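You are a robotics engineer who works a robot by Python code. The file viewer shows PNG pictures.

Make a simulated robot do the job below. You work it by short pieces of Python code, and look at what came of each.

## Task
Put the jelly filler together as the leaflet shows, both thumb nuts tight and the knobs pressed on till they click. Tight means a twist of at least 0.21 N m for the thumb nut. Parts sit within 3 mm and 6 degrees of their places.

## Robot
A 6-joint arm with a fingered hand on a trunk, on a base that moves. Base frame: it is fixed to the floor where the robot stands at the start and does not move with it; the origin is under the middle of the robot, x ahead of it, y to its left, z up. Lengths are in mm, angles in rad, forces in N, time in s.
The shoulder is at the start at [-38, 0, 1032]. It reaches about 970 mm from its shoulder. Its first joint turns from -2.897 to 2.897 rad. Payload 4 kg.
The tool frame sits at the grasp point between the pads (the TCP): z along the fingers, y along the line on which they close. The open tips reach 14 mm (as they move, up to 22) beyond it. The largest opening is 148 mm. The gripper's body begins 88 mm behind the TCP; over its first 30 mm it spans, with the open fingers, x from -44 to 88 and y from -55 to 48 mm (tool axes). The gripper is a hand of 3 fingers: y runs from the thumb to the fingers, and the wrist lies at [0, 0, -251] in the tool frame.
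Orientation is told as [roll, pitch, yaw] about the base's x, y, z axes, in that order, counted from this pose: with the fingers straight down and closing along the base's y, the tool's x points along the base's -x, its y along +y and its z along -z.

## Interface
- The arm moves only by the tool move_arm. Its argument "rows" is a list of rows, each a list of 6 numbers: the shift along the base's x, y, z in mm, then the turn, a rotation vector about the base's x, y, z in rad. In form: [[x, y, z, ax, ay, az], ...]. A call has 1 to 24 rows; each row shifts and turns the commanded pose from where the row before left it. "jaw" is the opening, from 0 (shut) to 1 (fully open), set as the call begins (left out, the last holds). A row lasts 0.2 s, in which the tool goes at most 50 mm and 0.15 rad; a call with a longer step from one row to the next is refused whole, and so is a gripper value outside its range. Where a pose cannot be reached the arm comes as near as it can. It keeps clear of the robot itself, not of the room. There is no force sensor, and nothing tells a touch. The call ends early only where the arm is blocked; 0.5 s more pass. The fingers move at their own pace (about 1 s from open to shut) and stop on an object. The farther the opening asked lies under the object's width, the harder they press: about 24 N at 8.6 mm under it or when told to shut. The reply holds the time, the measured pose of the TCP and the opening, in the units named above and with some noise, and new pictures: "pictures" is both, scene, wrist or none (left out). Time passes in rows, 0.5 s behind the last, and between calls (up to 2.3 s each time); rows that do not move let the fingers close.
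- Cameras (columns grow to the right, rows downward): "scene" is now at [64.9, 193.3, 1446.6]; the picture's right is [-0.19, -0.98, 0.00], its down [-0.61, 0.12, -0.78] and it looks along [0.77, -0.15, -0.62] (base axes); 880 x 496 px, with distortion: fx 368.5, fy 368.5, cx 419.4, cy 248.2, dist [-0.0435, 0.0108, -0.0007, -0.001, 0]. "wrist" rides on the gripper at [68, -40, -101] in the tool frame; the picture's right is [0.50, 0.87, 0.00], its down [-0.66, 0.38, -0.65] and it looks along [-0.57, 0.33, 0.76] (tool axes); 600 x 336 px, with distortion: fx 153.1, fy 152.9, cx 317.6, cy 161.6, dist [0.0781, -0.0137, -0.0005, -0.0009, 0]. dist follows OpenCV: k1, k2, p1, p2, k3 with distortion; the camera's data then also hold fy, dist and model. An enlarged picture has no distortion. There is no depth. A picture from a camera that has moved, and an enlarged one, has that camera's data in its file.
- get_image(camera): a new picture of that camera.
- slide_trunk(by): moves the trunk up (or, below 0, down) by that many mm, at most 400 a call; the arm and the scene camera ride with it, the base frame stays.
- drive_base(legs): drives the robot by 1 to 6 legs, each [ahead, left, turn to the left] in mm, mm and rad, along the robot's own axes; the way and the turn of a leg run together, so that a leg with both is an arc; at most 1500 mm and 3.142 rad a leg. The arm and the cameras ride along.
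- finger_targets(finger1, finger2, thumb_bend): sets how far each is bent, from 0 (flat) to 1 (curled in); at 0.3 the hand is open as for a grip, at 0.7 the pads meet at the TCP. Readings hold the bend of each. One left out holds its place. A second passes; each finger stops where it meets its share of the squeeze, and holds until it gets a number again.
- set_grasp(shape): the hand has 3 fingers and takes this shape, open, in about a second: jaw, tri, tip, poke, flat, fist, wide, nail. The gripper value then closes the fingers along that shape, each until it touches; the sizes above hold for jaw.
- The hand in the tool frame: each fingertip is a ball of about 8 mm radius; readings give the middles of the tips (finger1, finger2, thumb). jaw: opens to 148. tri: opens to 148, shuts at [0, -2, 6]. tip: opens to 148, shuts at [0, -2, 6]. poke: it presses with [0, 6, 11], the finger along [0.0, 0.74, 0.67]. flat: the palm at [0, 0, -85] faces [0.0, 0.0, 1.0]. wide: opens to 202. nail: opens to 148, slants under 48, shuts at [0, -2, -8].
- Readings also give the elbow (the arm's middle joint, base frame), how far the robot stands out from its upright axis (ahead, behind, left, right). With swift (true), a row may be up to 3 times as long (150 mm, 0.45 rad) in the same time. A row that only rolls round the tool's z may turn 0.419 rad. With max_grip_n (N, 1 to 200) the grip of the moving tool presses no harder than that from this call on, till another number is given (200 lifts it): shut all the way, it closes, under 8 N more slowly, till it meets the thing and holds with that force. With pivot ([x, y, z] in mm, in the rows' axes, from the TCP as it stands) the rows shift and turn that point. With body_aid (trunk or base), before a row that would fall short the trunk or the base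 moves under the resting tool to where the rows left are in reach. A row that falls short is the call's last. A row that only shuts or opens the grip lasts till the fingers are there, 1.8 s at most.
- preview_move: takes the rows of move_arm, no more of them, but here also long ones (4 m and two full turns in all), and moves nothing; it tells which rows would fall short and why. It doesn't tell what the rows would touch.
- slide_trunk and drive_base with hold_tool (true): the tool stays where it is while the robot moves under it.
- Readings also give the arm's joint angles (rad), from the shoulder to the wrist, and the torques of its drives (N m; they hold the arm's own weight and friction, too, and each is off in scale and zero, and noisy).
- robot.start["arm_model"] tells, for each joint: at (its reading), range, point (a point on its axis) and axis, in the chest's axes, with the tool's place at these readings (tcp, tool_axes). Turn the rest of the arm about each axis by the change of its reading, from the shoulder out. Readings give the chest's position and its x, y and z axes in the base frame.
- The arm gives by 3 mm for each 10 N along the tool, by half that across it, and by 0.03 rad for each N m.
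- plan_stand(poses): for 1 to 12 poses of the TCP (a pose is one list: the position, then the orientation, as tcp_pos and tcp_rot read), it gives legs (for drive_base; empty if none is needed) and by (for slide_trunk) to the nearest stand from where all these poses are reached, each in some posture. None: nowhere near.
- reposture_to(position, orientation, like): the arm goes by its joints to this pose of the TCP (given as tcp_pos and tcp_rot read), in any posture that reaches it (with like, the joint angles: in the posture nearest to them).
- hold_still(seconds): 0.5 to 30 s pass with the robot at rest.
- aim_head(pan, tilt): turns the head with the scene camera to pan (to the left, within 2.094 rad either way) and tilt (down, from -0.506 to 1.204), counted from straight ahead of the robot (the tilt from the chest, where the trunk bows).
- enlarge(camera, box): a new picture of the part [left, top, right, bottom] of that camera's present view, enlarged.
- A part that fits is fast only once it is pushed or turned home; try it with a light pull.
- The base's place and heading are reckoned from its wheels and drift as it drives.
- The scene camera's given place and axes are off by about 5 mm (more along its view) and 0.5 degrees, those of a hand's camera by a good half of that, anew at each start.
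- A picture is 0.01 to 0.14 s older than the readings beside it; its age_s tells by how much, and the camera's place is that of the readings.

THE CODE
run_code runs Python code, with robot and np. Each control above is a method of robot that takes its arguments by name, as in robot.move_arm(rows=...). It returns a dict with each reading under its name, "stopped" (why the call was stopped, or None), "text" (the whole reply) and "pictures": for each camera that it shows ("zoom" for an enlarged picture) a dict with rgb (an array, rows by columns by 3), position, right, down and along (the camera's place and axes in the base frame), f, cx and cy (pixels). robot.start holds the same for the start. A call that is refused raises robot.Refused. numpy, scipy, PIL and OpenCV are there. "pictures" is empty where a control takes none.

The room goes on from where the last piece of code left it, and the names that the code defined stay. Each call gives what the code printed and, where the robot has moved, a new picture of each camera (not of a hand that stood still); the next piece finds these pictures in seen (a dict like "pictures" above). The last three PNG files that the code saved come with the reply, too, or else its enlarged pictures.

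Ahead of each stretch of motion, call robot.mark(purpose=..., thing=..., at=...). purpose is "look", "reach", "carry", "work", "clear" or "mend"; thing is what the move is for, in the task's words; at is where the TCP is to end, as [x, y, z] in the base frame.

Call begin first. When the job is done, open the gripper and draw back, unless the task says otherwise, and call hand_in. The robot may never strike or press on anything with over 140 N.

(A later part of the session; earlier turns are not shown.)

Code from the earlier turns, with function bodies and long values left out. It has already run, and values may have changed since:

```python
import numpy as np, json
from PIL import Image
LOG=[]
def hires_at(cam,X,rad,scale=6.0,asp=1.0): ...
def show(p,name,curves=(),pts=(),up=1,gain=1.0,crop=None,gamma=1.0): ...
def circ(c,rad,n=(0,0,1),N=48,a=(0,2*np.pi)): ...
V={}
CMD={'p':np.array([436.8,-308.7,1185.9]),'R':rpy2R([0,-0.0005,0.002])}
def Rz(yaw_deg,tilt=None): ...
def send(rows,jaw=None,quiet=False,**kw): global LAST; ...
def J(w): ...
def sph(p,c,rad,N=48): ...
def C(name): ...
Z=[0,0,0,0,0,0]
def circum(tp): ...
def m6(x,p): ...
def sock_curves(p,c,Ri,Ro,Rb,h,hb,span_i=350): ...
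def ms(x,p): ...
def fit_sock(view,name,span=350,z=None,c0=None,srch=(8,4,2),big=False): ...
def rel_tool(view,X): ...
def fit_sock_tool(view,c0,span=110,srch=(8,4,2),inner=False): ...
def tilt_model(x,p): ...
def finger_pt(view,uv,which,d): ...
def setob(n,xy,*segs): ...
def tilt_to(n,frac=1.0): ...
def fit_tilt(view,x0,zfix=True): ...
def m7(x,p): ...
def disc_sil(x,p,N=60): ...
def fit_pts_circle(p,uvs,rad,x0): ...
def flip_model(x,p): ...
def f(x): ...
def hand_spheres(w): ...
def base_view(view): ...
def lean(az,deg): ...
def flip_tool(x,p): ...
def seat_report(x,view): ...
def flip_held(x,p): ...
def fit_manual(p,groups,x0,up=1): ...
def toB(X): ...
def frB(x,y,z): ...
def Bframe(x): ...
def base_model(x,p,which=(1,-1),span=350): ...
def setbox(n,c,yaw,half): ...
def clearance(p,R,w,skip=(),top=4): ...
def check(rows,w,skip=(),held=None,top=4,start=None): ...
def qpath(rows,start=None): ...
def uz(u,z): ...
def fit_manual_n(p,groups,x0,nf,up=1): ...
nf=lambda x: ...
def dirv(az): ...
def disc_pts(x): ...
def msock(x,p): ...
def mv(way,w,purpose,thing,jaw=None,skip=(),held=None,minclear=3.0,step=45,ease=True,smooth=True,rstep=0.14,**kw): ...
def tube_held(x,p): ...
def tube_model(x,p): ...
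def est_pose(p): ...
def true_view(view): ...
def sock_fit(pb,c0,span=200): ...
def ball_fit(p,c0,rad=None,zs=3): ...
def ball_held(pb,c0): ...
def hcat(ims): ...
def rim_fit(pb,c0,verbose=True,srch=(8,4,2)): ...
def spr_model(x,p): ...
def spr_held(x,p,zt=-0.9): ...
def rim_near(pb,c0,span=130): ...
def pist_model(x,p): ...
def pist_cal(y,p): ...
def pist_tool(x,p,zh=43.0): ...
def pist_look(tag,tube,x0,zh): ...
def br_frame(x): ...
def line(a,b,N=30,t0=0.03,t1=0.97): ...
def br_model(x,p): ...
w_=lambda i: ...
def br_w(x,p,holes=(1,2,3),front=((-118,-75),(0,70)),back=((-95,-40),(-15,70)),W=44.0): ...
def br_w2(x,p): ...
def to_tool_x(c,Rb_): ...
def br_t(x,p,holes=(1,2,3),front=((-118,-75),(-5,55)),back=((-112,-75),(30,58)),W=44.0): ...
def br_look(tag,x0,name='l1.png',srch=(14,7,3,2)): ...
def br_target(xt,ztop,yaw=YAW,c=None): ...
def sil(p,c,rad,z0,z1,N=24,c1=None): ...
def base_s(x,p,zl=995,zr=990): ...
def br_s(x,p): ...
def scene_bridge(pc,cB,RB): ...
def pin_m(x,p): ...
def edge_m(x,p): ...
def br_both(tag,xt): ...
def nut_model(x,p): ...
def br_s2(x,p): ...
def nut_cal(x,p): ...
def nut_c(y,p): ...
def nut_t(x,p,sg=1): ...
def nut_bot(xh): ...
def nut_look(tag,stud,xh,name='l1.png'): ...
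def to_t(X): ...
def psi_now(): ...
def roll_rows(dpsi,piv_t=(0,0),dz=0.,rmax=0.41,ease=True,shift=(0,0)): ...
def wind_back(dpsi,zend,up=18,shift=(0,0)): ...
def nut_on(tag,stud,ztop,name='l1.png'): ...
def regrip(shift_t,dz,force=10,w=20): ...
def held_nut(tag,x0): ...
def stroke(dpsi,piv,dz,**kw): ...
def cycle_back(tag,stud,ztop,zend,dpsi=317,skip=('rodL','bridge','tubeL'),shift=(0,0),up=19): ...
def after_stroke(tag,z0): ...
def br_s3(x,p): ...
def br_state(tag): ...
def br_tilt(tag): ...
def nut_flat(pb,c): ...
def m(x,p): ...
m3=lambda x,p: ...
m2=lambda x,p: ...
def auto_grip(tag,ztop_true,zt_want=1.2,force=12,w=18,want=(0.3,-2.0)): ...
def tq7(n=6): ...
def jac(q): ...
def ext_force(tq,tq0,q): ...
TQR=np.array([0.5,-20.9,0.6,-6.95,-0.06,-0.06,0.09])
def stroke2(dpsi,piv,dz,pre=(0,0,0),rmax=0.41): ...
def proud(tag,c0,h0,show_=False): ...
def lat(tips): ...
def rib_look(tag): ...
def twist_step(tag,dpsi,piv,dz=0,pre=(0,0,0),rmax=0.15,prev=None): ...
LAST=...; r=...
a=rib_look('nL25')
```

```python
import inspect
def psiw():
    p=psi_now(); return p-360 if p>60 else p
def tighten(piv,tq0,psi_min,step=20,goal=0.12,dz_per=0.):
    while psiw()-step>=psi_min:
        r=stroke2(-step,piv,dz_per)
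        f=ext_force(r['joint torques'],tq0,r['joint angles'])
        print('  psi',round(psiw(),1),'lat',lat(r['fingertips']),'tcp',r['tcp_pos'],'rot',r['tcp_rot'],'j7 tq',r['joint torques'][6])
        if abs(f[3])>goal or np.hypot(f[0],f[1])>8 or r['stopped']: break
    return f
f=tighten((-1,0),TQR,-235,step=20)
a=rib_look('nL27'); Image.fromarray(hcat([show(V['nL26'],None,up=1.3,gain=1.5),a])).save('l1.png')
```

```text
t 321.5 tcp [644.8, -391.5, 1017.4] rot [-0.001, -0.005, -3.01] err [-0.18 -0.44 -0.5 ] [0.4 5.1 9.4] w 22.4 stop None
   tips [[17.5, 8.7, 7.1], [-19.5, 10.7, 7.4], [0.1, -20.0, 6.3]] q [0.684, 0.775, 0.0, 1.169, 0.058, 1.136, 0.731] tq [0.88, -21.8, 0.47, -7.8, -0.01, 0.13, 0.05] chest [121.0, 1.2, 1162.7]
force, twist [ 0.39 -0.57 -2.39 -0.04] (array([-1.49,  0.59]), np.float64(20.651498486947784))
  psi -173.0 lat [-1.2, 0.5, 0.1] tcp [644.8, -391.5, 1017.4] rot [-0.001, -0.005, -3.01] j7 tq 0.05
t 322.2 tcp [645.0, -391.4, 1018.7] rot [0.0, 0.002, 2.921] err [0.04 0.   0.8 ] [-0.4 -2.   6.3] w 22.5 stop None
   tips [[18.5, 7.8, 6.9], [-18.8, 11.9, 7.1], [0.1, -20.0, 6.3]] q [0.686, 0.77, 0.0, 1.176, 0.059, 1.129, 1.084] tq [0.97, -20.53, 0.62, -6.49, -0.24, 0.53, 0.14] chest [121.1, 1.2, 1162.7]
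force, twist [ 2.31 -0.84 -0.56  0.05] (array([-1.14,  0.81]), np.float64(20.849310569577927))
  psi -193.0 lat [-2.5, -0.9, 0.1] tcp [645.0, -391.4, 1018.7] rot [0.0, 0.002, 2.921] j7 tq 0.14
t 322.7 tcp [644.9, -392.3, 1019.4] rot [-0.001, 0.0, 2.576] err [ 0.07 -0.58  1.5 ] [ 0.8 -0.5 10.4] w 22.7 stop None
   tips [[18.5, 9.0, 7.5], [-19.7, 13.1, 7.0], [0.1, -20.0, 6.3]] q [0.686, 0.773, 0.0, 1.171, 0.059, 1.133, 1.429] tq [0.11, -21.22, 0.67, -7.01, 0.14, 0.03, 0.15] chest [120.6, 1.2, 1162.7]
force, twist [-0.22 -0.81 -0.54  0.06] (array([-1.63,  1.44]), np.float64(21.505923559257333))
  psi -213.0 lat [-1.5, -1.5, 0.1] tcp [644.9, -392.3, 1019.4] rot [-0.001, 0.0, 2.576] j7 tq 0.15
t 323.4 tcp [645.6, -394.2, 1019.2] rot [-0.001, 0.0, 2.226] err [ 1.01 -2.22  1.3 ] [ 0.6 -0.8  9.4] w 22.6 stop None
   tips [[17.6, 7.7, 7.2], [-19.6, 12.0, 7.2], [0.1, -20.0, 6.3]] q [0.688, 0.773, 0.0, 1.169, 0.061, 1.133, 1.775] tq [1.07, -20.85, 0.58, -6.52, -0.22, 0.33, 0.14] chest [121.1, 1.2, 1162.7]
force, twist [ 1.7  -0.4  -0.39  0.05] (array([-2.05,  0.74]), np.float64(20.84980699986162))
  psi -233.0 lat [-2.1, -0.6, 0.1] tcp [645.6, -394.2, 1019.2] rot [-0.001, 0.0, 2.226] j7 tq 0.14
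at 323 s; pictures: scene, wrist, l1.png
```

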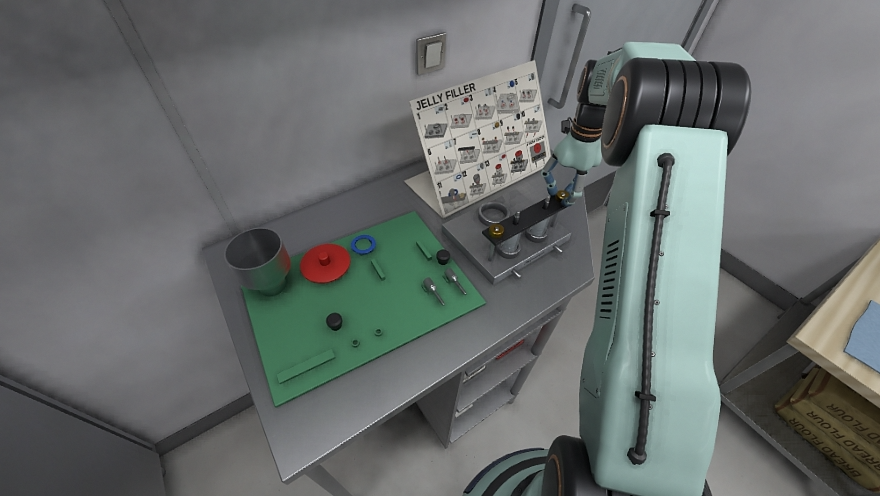

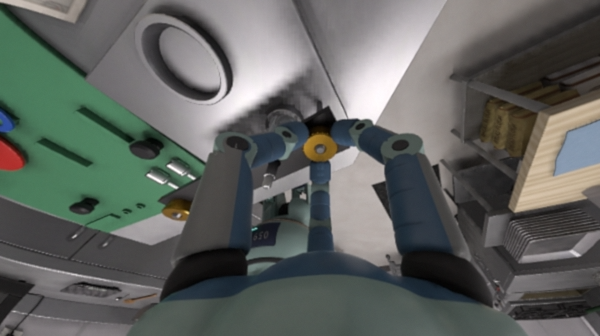

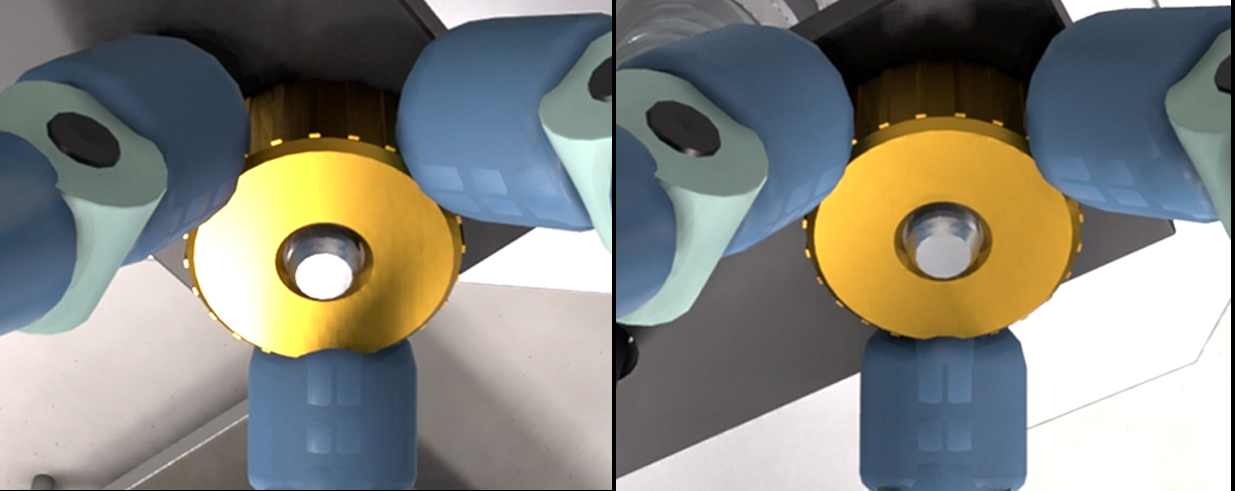

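```python
twist_step('nL28',-22.5,(-1.5,0.5),dz=-0.8,rmax=0.41,prev='nL27')
```

```text
t 324.1 tcp [644.4, -392.5, 1016.9] rot [-0.002, 0.0, 1.832] err [ 0.25 -0.09 -0.2 ] [ 0.5 -1.9  8.1] w 22.6 stop None
   tips [[17.2, 9.0, 7.1], [-17.8, 11.0, 6.8], [0.1, -20.0, 6.3]] q [0.689, 0.77, 0.0, 1.18, 0.061, 1.124, 2.168] tq [0.95, -19.99, 0.53, -7.06, 0.12, 0.26, 0.14] chest [120.8, 1.3, 1162.7]
force, twist [ 0.53 -1.13 -0.12  0.06] (array([-0.87,  0.11]), np.float64(20.133776269135797))
lateral [-0.8, -0.6, 0.1] w 22.6 psi 104.5
at 324 s; pictures: scene, wrist, l1.png
```

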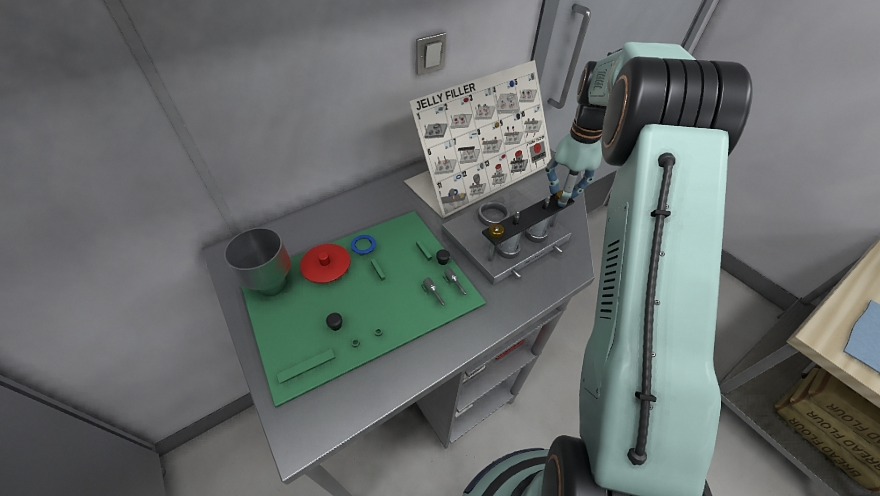

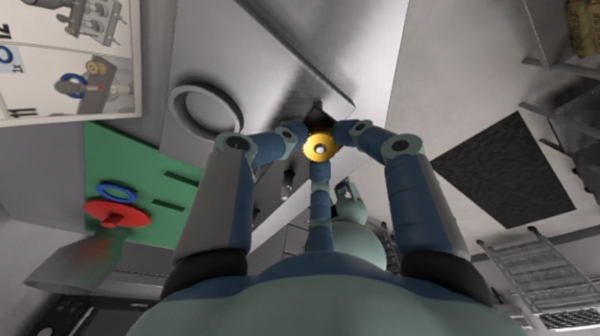

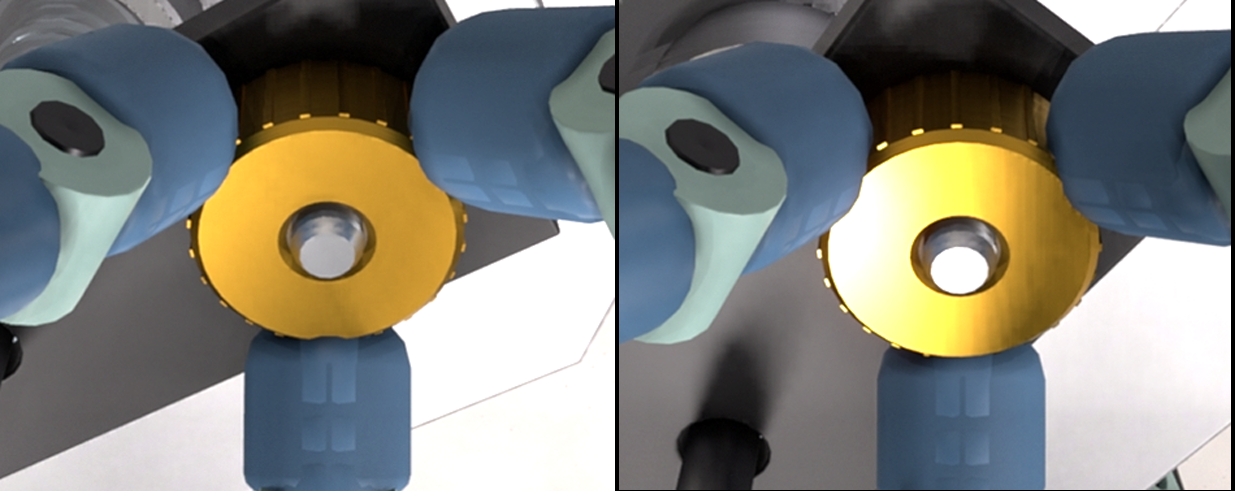

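```python
for i in range(len(LOG)-32,len(LOG)):
    L=LOG[i]; r=L['r']
    R=L['R']; psi=np.degrees(np.arctan2(R[1,1],R[0,1]))-90
    t=np.array(r['fingertips']); c=circum(t)
    print(i,'t',r['time_s'],'psi',round((psi+300)%360-300,1),'jaw',None if L['jaw'] is None else round(L['jaw']*148,1),'cmdz',L['p'][2].round(1),'tcp',r['tcp_pos'],'lat',lat(t),'r',round(c[1],1),'c',c[0].round(1),'bend',r['bend'],'tz',t[:,2],'J7',r['joint torques'][6],'j7',r['joint angles'][6], 'rotz',r['tcp_rot'][2])
```

```text
140 t 258.0 psi 33.0 jaw None cmdz 1038.3 tcp [641.9, -394.0, 1039.0] lat [0.9, -1.1, 0.4] r 19.5 c [ 0.9 -0. ] bend [0.64, 0.65, 0.62] tz [3.9 3.4 5.3] J7 0.1 j7 -2.864 rotz 0.578
141 t 258.6 psi 33.0 jaw None cmdz 1034.1 tcp [643.3, -392.5, 1035.3] lat [0.9, -1.1, 0.4] r 19.5 c [ 0.9 -0. ] bend [0.64, 0.65, 0.62] tz [3.9 3.4 5.3] J7 0.04 j7 -2.861 rotz 0.578
142 t 259.9 psi 33.0 jaw None cmdz 1018.9 tcp [644.4, -392.2, 1020.5] lat [0.9, -1.1, 0.4] r 19.5 c [ 0.9 -0. ] bend [0.64, 0.65, 0.62] tz [3.9 3.4 5.3] J7 0.12 j7 -2.861 rotz 0.578
143 t 263.0 psi -262.0 jaw None cmdz 1017.2 tcp [644.5, -392.2, 1019.3] lat [-1.9, 0.4, 0.4] r 19.9 c [ 1.3 -1.4] bend [0.64, 0.65, 0.62] tz [3.6 3.  5.4] J7 0.05 j7 2.288 rotz 1.711
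144 t 267.4 psi 33.0 jaw 40.0 cmdz 1018.3 tcp [643.3, -390.4, 1019.0] lat [-0.0, 0.4, 0.1] r 28.2 c [-0.3 -0.2] bend [0.59, 0.59, 0.6] tz [5.6 5.8 5.4] J7 0.11 j7 -2.854 rotz 0.578
145 t 268.5 psi 33.0 jaw 18.0 cmdz 1018.3 tcp [642.9, -390.9, 1018.9] lat [0.7, 0.2, 0.1] r 20.5 c [ 0.7 -2.8] bend [0.64, 0.65, 0.62] tz [6.2 4.9 6.1] J7 0.11 j7 -2.852 rotz 0.577
146 t 271.8 psi -262.0 jaw None cmdz 1017.4 tcp [640.7, -392.3, 1018.0] lat [0.8, -1.1, 0.4] r 18.6 c [ 1.2 -1.9] bend [0.64, 0.66, 0.62] tz [4.6 5.3 4.9] J7 0.11 j7 2.288 rotz 1.71
147 t 276.2 psi 33.0 jaw 40.0 cmdz 1017.3 tcp [643.3, -391.8, 1016.8] lat [0.4, -0.3, 0.0] r 28.3 c [0.6 0.3] bend [0.59, 0.6, 0.59] tz [6.8 6.2 5.7] J7 0.1 j7 -2.864 rotz 0.583
148 t 277.1 psi 33.0 jaw 18.0 cmdz 1017.3 tcp [643.7, -392.2, 1016.7] lat [0.7, 0.2, 0.5] r 20.1 c [ 0.8 -1.6] bend [0.64, 0.65, 0.62] tz [5.7 4.8 5.7] J7 0.1 j7 -2.862 rotz 0.581
149 t 280.4 psi -262.0 jaw None cmdz 1016.4 tcp [641.5, -391.8, 1016.7] lat [0.7, 0.8, 1.0] r 19.3 c [ 1.7 -1.5] bend [0.64, 0.65, 0.62] tz [5.7 3.8 5.5] J7 0.1 j7 2.281 rotz 1.716
150 t 284.8 psi 33.0 jaw 40.0 cmdz 1016.8 tcp [643.4, -392.1, 1016.7] lat [-0.2, -0.4, 0.1] r 28.2 c [-0.3  0. ] bend [0.6, 0.6, 0.59] tz [6.1 5.2 5.1] J7 0.12 j7 -2.866 rotz 0.582
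151 t 285.7 psi 33.0 jaw 18.0 cmdz 1016.8 tcp [642.4, -390.8, 1016.6] lat [0.1, 0.2, 0.6] r 20.3 c [ 1.  -1.7] bend [0.64, 0.65, 0.61] tz [5.1 4.1 5.5] J7 0.1 j7 -2.862 rotz 0.58
152 t 289.0 psi -262.0 jaw None cmdz 1015.9 tcp [641.0, -392.8, 1016.0] lat [-0.8, -0.4, 0.6] r 19.5 c [ 0.7 -2.5] bend [0.64, 0.66, 0.62] tz [5.1 4.2 5.5] J7 0.19 j7 2.281 rotz 1.715
153 t 293.4 psi 33.0 jaw 40.0 cmdz 1016.3 tcp [643.7, -390.1, 1017.3] lat [-0.0, 0.3, 0.6] r 27.8 c [0.2 0.2] bend [0.59, 0.59, 0.59] tz [6.5 6.1 5.2] J7 0.11 j7 -2.868 rotz 0.587
154 t 294.5 psi 33.0 jaw 14.0 cmdz 1016.3 tcp [645.3, -392.7, 1016.6] lat [0.5, 0.6, 0.6] r 19.8 c [ 1.  -1.2] bend [0.64, 0.65, 0.63] tz [6.3 4.8 6.4] J7 0.12 j7 -2.864 rotz 0.585
155 t 296.3 psi -92.0 jaw None cmdz 1015.9 tcp [645.2, -394.3, 1017.5] lat [-0.3, 0.2, 0.1] r 17.4 c [ 0.2 -0.6] bend [0.65, 0.66, 0.64] tz [5.1 4.9 4.5] J7 0.11 j7 -0.682 rotz -1.599
156 t 298.1 psi -192.0 jaw None cmdz 1015.3 tcp [640.0, -393.0, 1016.3] lat [-3.1, -1.2, 0.2] r 15.9 c [2.8 0.3] bend [0.65, 0.68, 0.64] tz [6.9 3.9 3.9] J7 0.15 j7 1.059 rotz 2.942
157 t 302.4 psi 33.0 jaw 38.0 cmdz 1014.6 tcp [644.1, -390.3, 1014.6] lat [0.5, -0.5, -0.6] r 26.9 c [0.7 0.4] bend [0.59, 0.6, 0.59] tz [6.  5.2 6.5] J7 0.1 j7 -2.864 rotz 0.586
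158 t 303.3 psi 33.0 jaw 16.0 cmdz 1013.1 tcp [644.5, -392.2, 1014.4] lat [-0.4, -0.1, -0.3] r 16.8 c [ 0.1 -1.7] bend [0.67, 0.67, 0.63] tz [2.7 1.8 4.1] J7 0.12 j7 -2.864 rotz 0.586
159 t 305.1 psi -27.0 jaw None cmdz 1012.7 tcp [643.6, -390.3, 1014.0] lat [-2.6, -1.5, -0.3] r 17.2 c [-1.2 -1.3] bend [0.68, 0.66, 0.63] tz [3.5 4.7 4.1] J7 0.08 j7 -1.813 rotz -0.463
160 t 307.8 psi -124.0 jaw None cmdz 1012.9 tcp [636.3, -396.1, 1014.6] lat [-13.9, -6.0, -0.4] r 16.1 c [5.6 4.1] bend [0.75, 0.68, 0.66] tz [-2.5  3.9  3.5] J7 0.28 j7 -0.138 rotz -2.148
161 t 309.6 psi -124.0 jaw 42.0 cmdz 1014.4 tcp [644.1, -392.9, 1014.9] lat [1.0, -0.9, 0.9] r 29.1 c [-0.4  0.2] bend [0.59, 0.59, 0.58] tz [6.3 5.6 5. ] J7 0.04 j7 -0.126 rotz -2.153
162 t 310.5 psi -78.0 jaw None cmdz 1013.6 tcp [646.0, -392.9, 1016.1] lat [7.0, -0.9, 0.7] r 31.0 c [2.5 1.5] bend [0.56, 0.59, 0.58] tz [6.4 5.6 6. ] J7 -0.06 j7 -0.927 rotz -1.356
163 t 312.0 psi -78.0 jaw 25.0 cmdz 1013.6 tcp [642.8, -390.7, 1013.9] lat [-2.3, -1.5, 0.3] r 16.9 c [-1.   0.3] bend [0.67, 0.65, 0.64] tz [4.  4.  3.6] J7 0.05 j7 -0.922 rotz -1.358
164 t 313.6 psi -78.0 jaw None cmdz 1015.4 tcp [643.4, -391.5, 1016.8] lat [0.4, -0.7, -0.1] r 21.1 c [-0.6  1.4] bend [0.63, 0.63, 0.63] tz [6.6 5.9 6.2] J7 0.11 j7 -0.927 rotz -1.353
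165 t 314.7 psi -103.0 jaw None cmdz 1015.4 tcp [644.5, -393.4, 1014.7] lat [-0.1, 0.1, 0.2] r 18.1 c [0.2 0.6] bend [0.65, 0.65, 0.64] tz [5.5 4.5 4.4] J7 0.11 j7 -0.485 rotz -1.789
166 t 320.2 psi -153.0 jaw None cmdz 1017.9 tcp [644.9, -391.3, 1016.7] lat [-2.6, -0.2, 0.0] r 19.3 c [-1.6  0.2] bend [0.64, 0.63, 0.64] tz [6.2 6.7 5.8] J7 0.07 j7 0.384 rotz -2.658
167 t 321.5 psi -173.0 jaw None cmdz 1017.9 tcp [644.8, -391.5, 1017.4] lat [-1.2, 0.5, 0.1] r 20.7 c [-1.5  0.6] bend [0.63, 0.62, 0.64] tz [7.1 7.4 6.3] J7 0.05 j7 0.731 rotz -3.01
168 t 322.2 psi -193.0 jaw None cmdz 1017.9 tcp [645.0, -391.4, 1018.7] lat [-2.5, -0.9, 0.1] r 20.8 c [-1.1  0.8] bend [0.63, 0.62, 0.64] tz [6.9 7.1 6.3] J7 0.14 j7 1.084 rotz 2.921
169 t 322.7 psi -213.0 jaw None cmdz 1017.9 tcp [644.9, -392.3, 1019.4] lat [-1.5, -1.5, 0.1] r 21.5 c [-1.6  1.4] bend [0.63, 0.62, 0.64] tz [7.5 7.  6.3] J7 0.15 j7 1.429 rotz 2.576
170 t 323.4 psi -233.0 jaw None cmdz 1017.9 tcp [645.6, -394.2, 1019.2] lat [-2.1, -0.6, 0.1] r 20.8 c [-2.1  0.7] bend [0.63, 0.62, 0.64] tz [7.2 7.2 6.3] J7 0.14 j7 1.775 rotz 2.226
171 t 324.1 psi -255.5 jaw None cmdz 1017.1 tcp [644.4, -392.5, 1016.9] lat [-0.8, -0.6, 0.1] r 20.1 c [-0.9  0.1] bend [0.64, 0.63, 0.64] tz [7.1 6.8 6.3] J7 0.14 j7 2.168 rotz 1.832
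at 324 s; pictures: none, as the robot has not moved
```

```python
print([k for k in V if k.startswith('nL')])
ims=[]
for k in ['nL22','nL23','nL24','nL25']:
    if k in V:
        print(k,V[k].keys(), V[k]['rgb'].shape)
        ims.append(show(V[k],None,up=1.0,gain=1.5))
Image.fromarray(hcat(ims)).save('l1.png')
T=np.array(LAST['tcp_pos'])
p=hires_at('scene',[T+[0,0,8]],42); V['nL28s']=p; pc=C('nL28s')
Rt=Rz(psiw())
tips=[T+CMD['R']@np.array(t) for t in LAST['fingertips']]
print(np.round(tips,1))
a=show(pc,None,up=4,gain=1.4); b=show(pc,None,[sph(t,8,pc) if 'p' in inspect.signature(sph).parameters else circ(t,8) for t in tips],up=4,gain=1.4)
Image.fromarray(hcat([a,b])).save('l2.png')
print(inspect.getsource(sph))
```

```text
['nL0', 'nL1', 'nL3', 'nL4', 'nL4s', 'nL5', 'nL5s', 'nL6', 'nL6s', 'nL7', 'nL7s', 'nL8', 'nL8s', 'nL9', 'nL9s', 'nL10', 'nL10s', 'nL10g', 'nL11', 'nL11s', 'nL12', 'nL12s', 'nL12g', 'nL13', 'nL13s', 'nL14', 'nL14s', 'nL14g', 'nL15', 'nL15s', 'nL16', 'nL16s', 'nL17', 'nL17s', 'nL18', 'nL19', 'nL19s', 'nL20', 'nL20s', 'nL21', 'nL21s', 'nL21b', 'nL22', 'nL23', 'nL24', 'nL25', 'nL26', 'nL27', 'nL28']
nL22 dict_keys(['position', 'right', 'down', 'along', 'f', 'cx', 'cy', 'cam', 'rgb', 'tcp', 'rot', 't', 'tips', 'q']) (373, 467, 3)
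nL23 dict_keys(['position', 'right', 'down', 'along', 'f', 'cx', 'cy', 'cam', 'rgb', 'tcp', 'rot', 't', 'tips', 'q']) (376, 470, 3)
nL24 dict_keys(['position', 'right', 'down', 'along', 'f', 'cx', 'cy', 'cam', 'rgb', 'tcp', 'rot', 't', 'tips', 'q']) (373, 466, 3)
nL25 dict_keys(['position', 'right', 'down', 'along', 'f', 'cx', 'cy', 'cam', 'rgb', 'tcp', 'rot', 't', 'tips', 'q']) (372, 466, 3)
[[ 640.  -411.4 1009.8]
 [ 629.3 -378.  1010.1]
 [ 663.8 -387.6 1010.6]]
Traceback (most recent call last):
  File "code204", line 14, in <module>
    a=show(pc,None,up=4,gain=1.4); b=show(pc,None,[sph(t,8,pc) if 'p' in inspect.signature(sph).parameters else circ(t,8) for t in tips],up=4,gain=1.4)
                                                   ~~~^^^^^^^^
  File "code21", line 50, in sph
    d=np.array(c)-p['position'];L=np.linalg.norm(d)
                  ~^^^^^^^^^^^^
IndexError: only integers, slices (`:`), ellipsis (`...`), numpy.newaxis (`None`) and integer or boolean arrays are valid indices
at 324 s; pictures: l1.png
```

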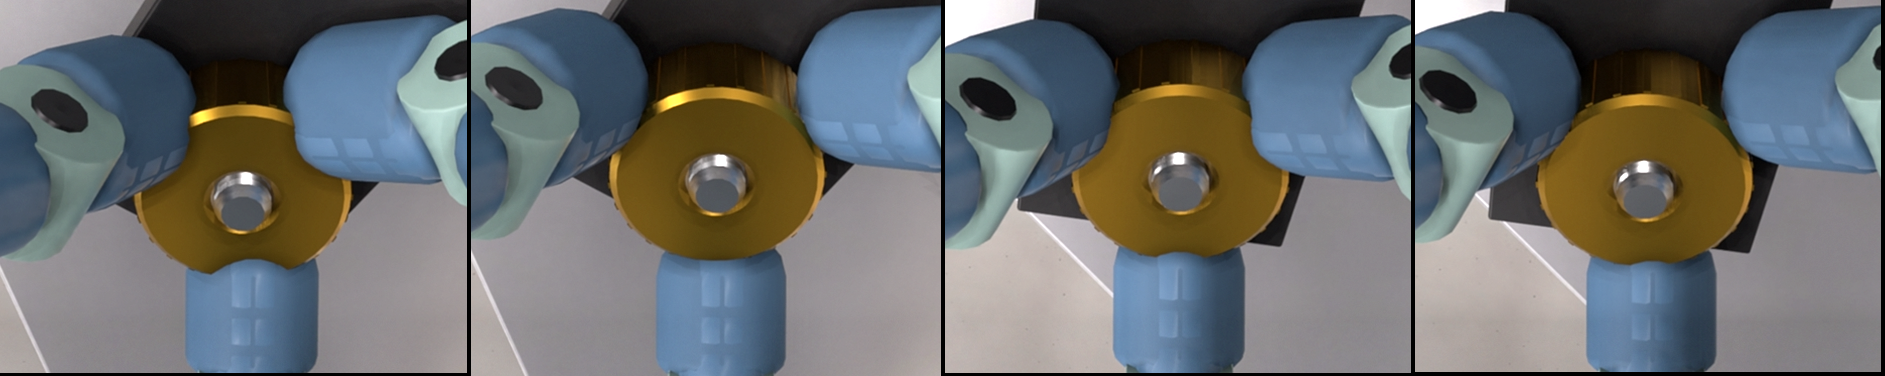

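```python
rows=roll_rows(55,(-1,0),0.3,rmax=0.35)
print(check(rows,35,skip=('bridge','tubeR')))
robot.mark(purpose='work',thing='thumb nut',at=list(map(float,CMD['p']+np.sum(np.array(rows)[:,:3],0))))
r=send([Z]+rows,jaw=J(35),pictures='none')
TQ0=np.array(r['joint torques'])
x=nut_on('nL29',np.array([643.7,-392.8]),1013.9)
y,im=proud('nL29',x,2.6); print('proud',y)
Image.fromarray(im).save('l2.png')
```

```text
clear: [(11.5, 'rodR', 'f2', 2), (13.5, 'prodR', 'th', 2), (73.3, 'sockR', 'th', 2), (86.2, 'prodL', 'th', 2)]
11.5
t 326.0 tcp [644.0, -391.1, 1016.3] rot [0.001, 0.001, 2.792] err [-0.83  0.69 -1.1 ] [-1.3 -0.6  8.2] w 35.0 stop None
   tips [[22.4, 13.1, 6.2], [-22.3, 13.2, 6.0], [0.2, -25.3, 6.1]] q [0.686, 0.77, 0.0, 1.18, 0.061, 1.124, 1.211] tq [0.89, -20.93, 0.66, -7.01, -0.06, -0.1, 0.02] chest [120.9, 1.3, 1162.7]
  fit [ 643.31 -392.14 1012.61] n 140 / 168 med 0.29 inl 0.87
nut top [ 643.31 -392.14 1012.61] T [ 644.43 -391.37 1016.91] in tool [-0.8   1.11  4.29]
proud [2.45 3.05]
at 326 s; pictures: scene, wrist, l1.png, l2.png
```

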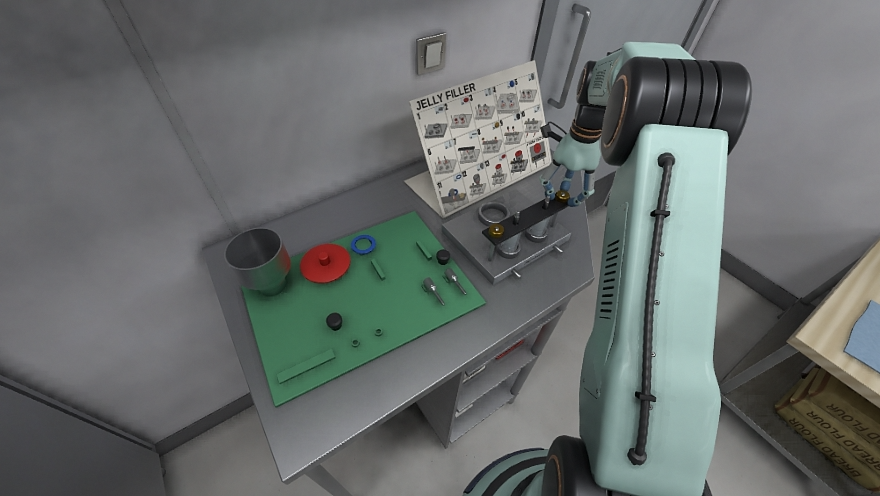

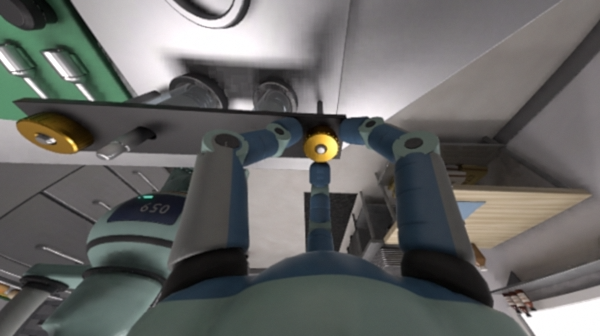

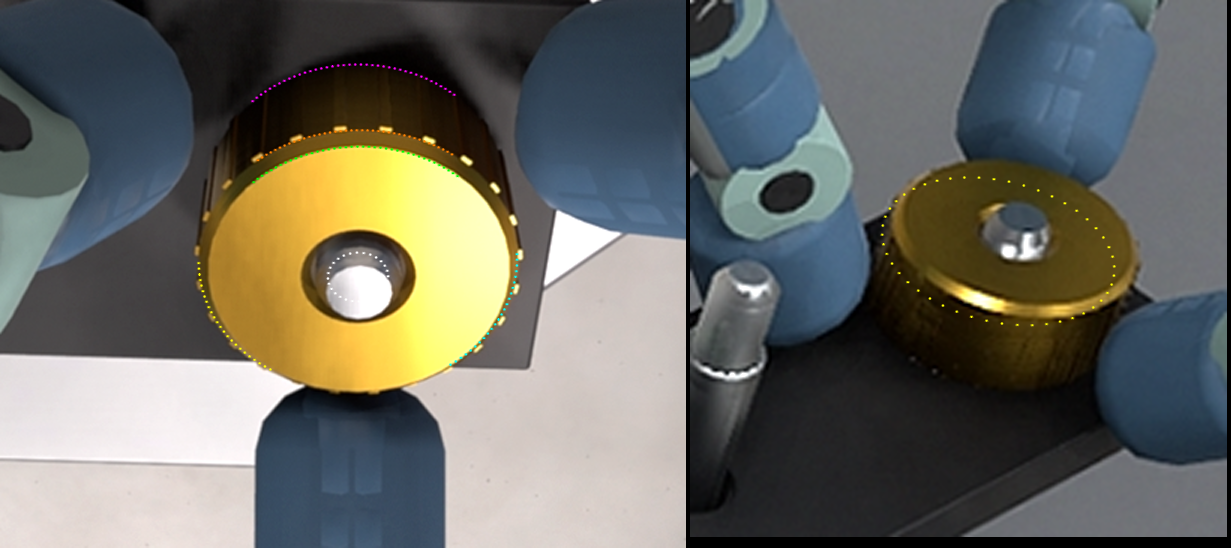

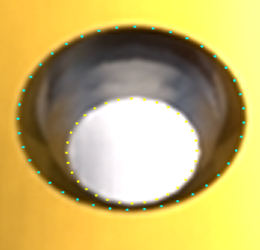

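```python
c=regrip((-0.6,0.8),-0.5,force=14,w=12)
print(ext_force(LAST['joint torques'],TQR,LAST['joint angles']).round(2),lat(LAST['fingertips']))
a=rib_look('nL30'); Image.fromarray(hcat([show(V['nL29'],None,up=1.3,gain=1.5),a])).save('l1.png')
```

```text
t 326.8 tcp [643.4, -393.6, 1016.5] rot [0.001, -0.001, 2.79] err [-0.59 -1.27 -0.4 ] [-0.6  1.3  6.2] w 27.1 stop None
   tips [[17.5, 10.1, 4.9], [-16.9, 9.8, 4.2], [0.4, -18.2, 5.6]] q [0.688, 0.771, 0.0, 1.182, 0.061, 1.122, 1.21] tq [0.79, -21.86, 0.4, -8.15, 0.06, -0.07, 0.11] chest [120.9, 1.2, 1162.7]
grip centre (array([0.38, 1.13]), np.float64(19.330215973636573))
[-0.35 -0.21 -2.43  0.02] [-0.0, -0.0, 0.4]
at 327 s; pictures: scene, wrist, l1.png
```

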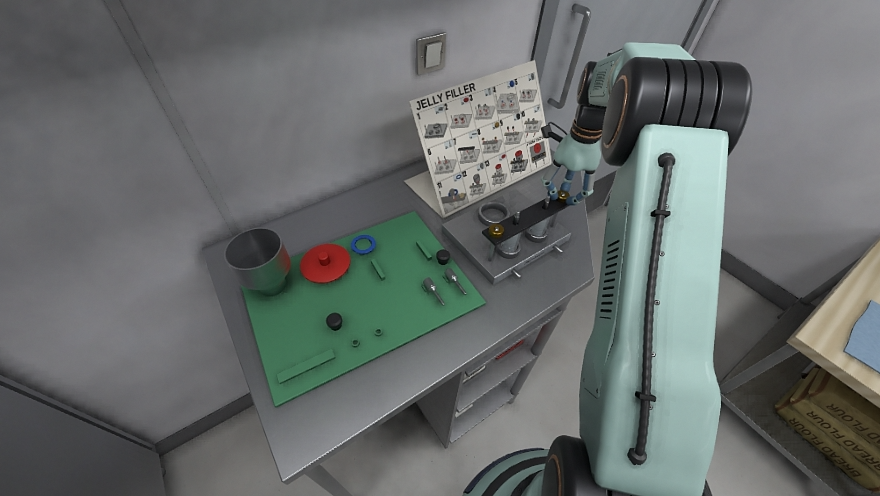

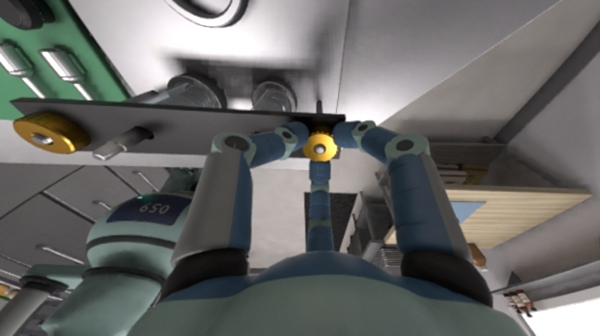

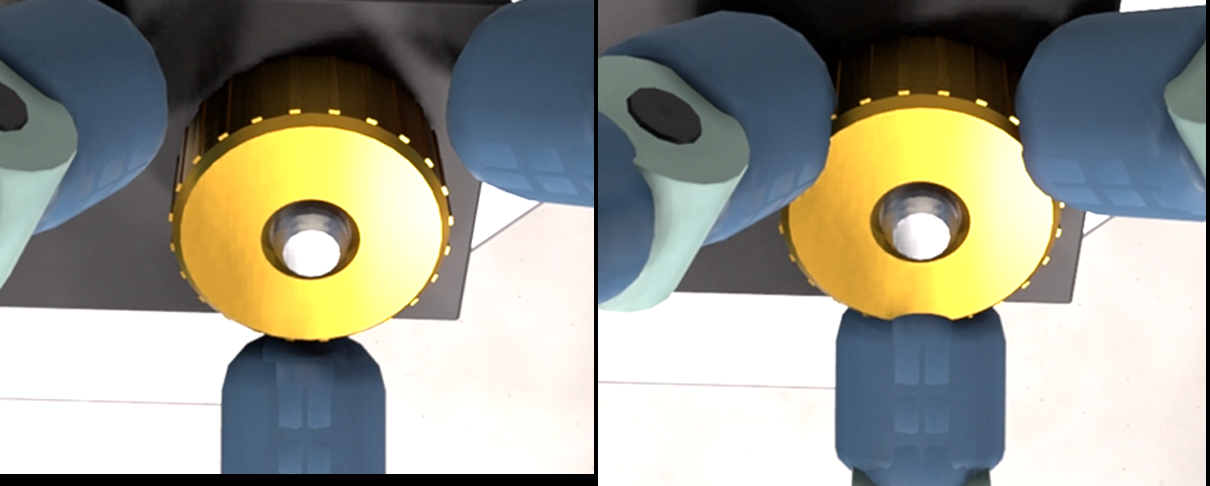

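```python
twist_step('nL31',-18,(0.2,0.8),dz=0,rmax=0.16,prev='nL30')
```

```text
t 327.7 tcp [642.6, -391.9, 1016.9] rot [-0.001, -0.004, 2.481] err [-1.64  0.5   0.  ] [ 3.3  2.5 11.4] w 26.5 stop None
   tips [[18.7, 6.6, 5.5], [-15.1, 12.2, 5.0], [0.4, -18.2, 5.6]] q [0.689, 0.771, 0.0, 1.182, 0.063, 1.126, 1.52] tq [0.8, -23.35, 0.6, -9.5, 0.13, -0.96, 0.24] chest [120.6, 1.4, 1162.7]
force, twist [-3.07  2.01 -3.38  0.15] (array([0.4 , 0.95]), np.float64(19.151616848544094))
lateral [-3.6, -3.0, 0.4] w 26.5 psi 141.5
at 328 s; pictures: scene, wrist, l1.png
```

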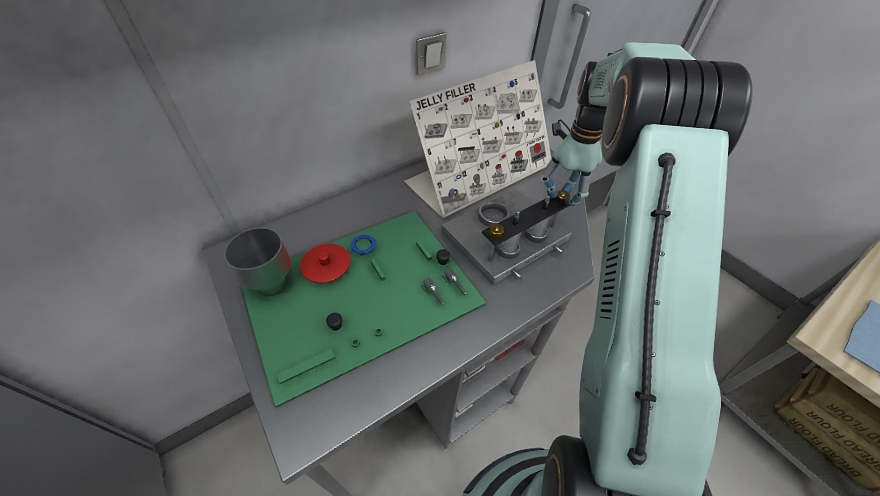

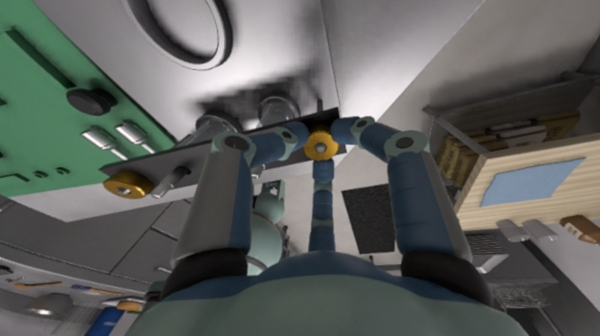

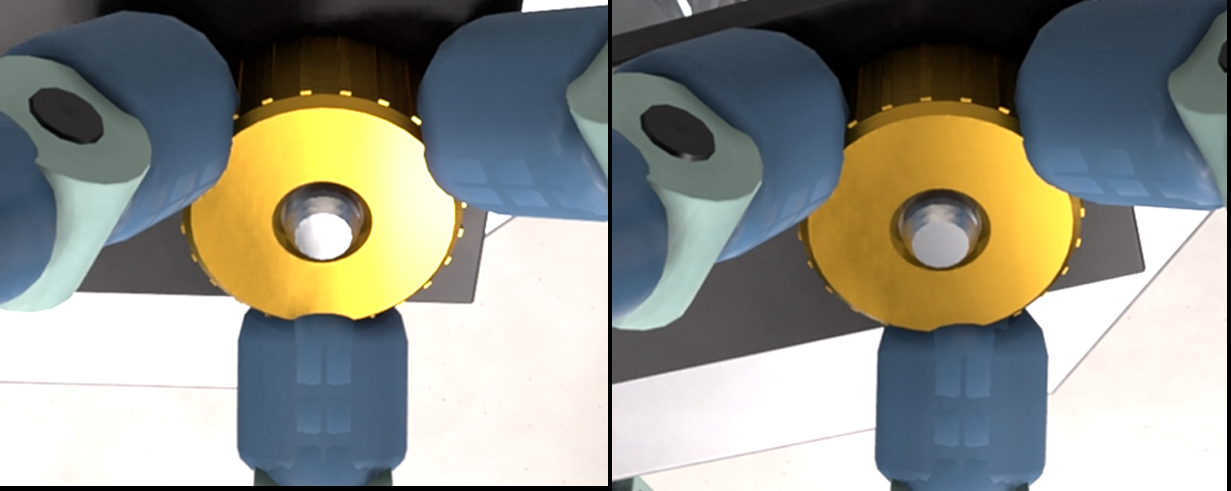

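```python
twist_step('nL32',-15,(0.2,0.8),dz=-0.3,rmax=0.14,prev='nL31')
```

```text
t 328.5 tcp [643.1, -392.9, 1016.9] rot [0.0, -0.007, 2.221] err [-1.32 -0.39  0.3 ] [ 5.6  4.2 13.2] w 26.5 stop None
   tips [[17.4, 9.0, 4.7], [-16.0, 11.7, 5.0], [-0.1, -20.1, 5.8]] q [0.689, 0.777, 0.0, 1.171, 0.063, 1.134, 1.778] tq [0.9, -21.71, 0.39, -8.97, 0.26, -0.88, 0.37] chest [120.5, 1.6, 1162.7]
force, twist [-3.05  1.62 -1.41  0.28] (array([-0.16, -0.25]), np.float64(19.84649421697956))
lateral [-0.9, -2.1, -0.1] w 26.5 psi 126.5
at 329 s; pictures: scene, wrist, l1.png
```

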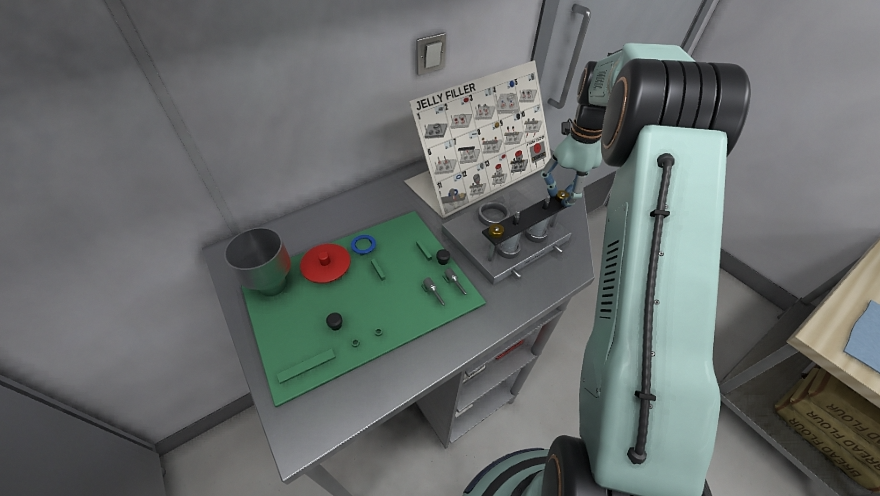

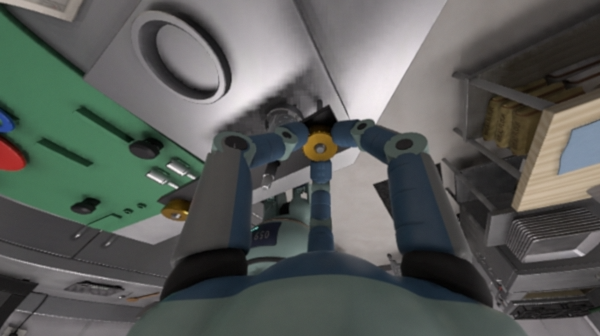

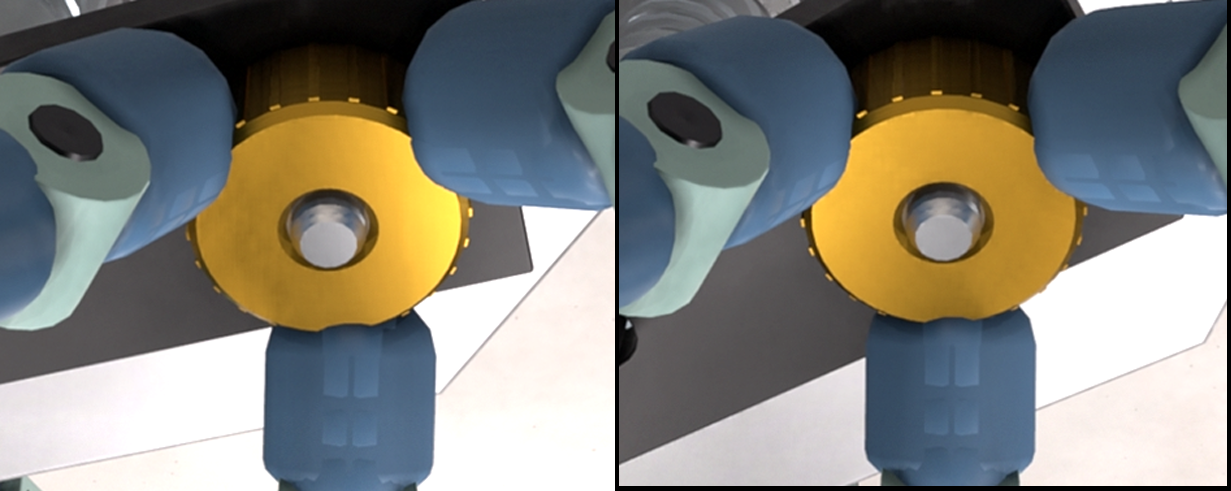

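```python
def sample(n,tq0):
    out=[]
    for i in range(n):
        r=robot.get_image(camera='wrist')
        f=ext_force(r['joint torques'],tq0,r['joint angles']); c=circum(r['fingertips'])
        print(r['time_s'],f.round(2),'J7',r['joint torques'][6],'lat',lat(r['fingertips']),'r',round(c[1],1),'tz',np.array(r['fingertips'])[:,2],'tcp',r['tcp_pos'],r['joint angles'][6]); out.append(f)
    return np.array(out)
F=sample(8,TQR); print(F.mean(0))
Image.fromarray(show(V['nL32'],None,up=0.5)).save('l1.png')
```

```text
Traceback (most recent call last):
  File "code209", line 9, in <module>
    F=sample(8,TQR); print(F.mean(0))
  File "code209", line 6, in sample
    f=ext_force(r['joint torques'],tq0,r['joint angles']); c=circum(r['fingertips'])
                ~^^^^^^^^^^^^^^^^^
KeyError: 'joint torques'
at 329 s; pictures: none, as the robot has not moved
```

```python
def sample(n,tq0):
    global LAST
    out=[]
    for i in range(n):
        r=robot.hold_still(seconds=0.5); LAST=r
        f=ext_force(r['joint torques'],tq0,r['joint angles']); c=circum(r['fingertips'])
        print(r['time_s'],f.round(2),'J7',r['joint torques'][6],'lat',lat(r['fingertips']),'r',round(c[1],1),'tz',np.array(r['fingertips'])[:,2],'tcp',r['tcp_pos'],r['joint angles'][6],'w',r['gripper_width']); out.append(f)
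    return np.array(out)
F=sample(3,TQR); print(F.mean(0))
a=rib_look('nL33'); Image.fromarray(hcat([show(V['nL32'],None,up=1.3,gain=1.5),a])).save('l1.png')
```

```text
329.0 [-3.23  1.75 -1.15  0.2 ] J7 0.29 lat [-0.9, -2.1, -0.1] r 19.8 tz [4.7 5.  5.8] tcp [643.1, -392.9, 1016.9] 1.778 w 26.5
329.5 [-0.92  2.91 -1.31  0.24] J7 0.33 lat [0.4, 7.0, 0.5] r 19.0 tz [4.9 4.5 5.4] tcp [643.5, -392.8, 1016.3] 1.78 w 26.2
330.0 [ 0.22  3.06 -1.12  0.16] J7 0.25 lat [-0.7, 4.9, 0.3] r 19.6 tz [5.3 5.5 5.2] tcp [643.7, -392.3, 1016.5] 1.782 w 25.8
[-1.31  2.57 -1.19  0.2 ]
at 330 s; pictures: scene, wrist, l1.png
```

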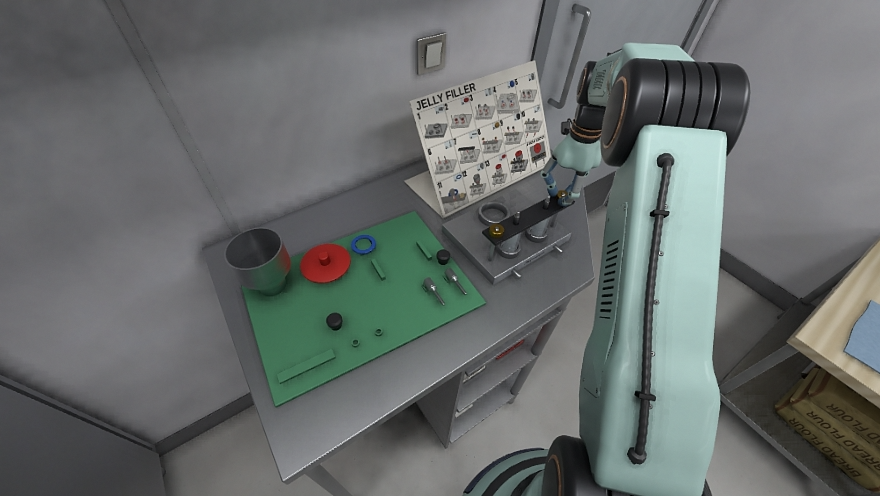

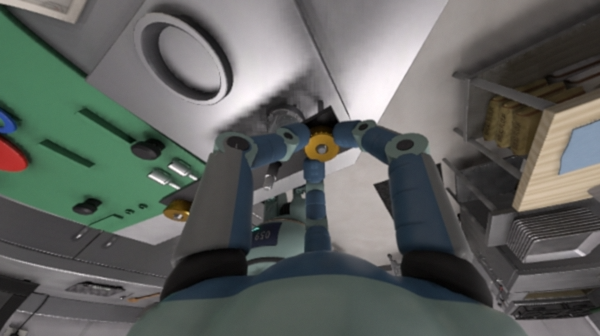

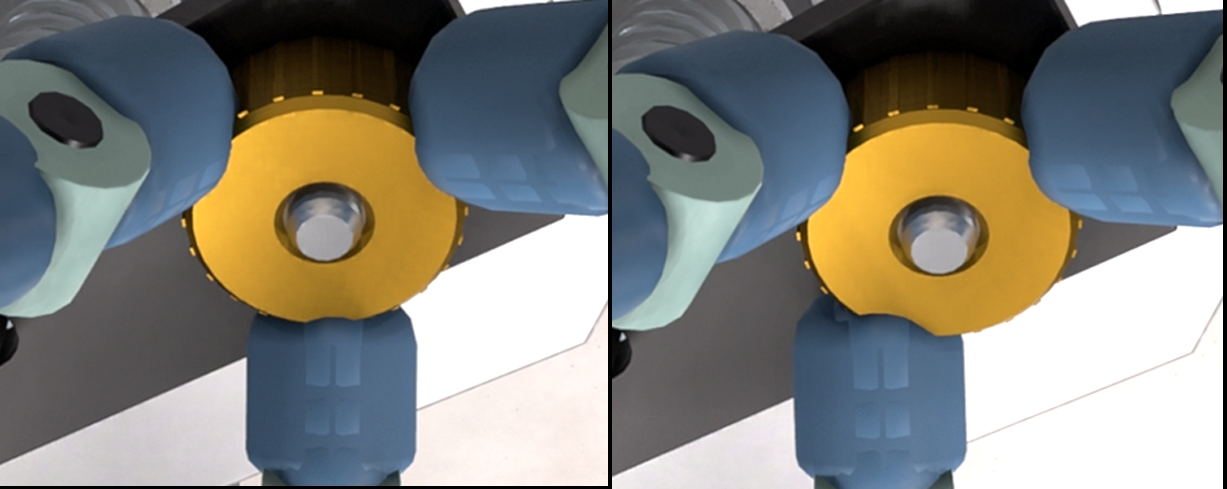

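```python
rows=roll_rows(-26,(0.2,0.5),-0.3,rmax=0.16)
robot.mark(purpose='work',thing='thumb nut',at=list(map(float,CMD['p']+np.sum(np.array(rows)[:,:3],0))))
r=send(rows,pictures='none',max_grip_n=17)
print('force, twist',ext_force(r['joint torques'],TQR,r['joint angles']).round(2),circum(r['fingertips']),lat(r['fingertips']))
a=rib_look('nL34'); Image.fromarray(hcat([show(V['nL33'],None,up=1.3,gain=1.5),a])).save('l1.png')
```

```text
t 331.1 tcp [645.4, -392.8, 1016.2] rot [-0.008, -0.005, 1.762] err [ 0.8  -0.12 -0.1 ] [ 6.4 -6.9  7.9] w 27.1 stop None
   tips [[17.7, 4.5, 3.2], [-16.9, 11.1, 5.8], [0.0, -17.0, 4.2]] q [0.689, 0.773, 0.0, 1.176, 0.07, 1.124, 2.234] tq [3.97, -20.89, 0.56, -7.66, -0.84, 0.24, 0.2] chest [121.4, 1.6, 1162.7]
force, twist [ 3.34  2.24 -2.01  0.12] (array([-0.77,  1.67]), np.float64(18.685114757866717)) [-5.0, -1.2, 0.0]
at 331 s; pictures: scene, wrist, l1.png
```

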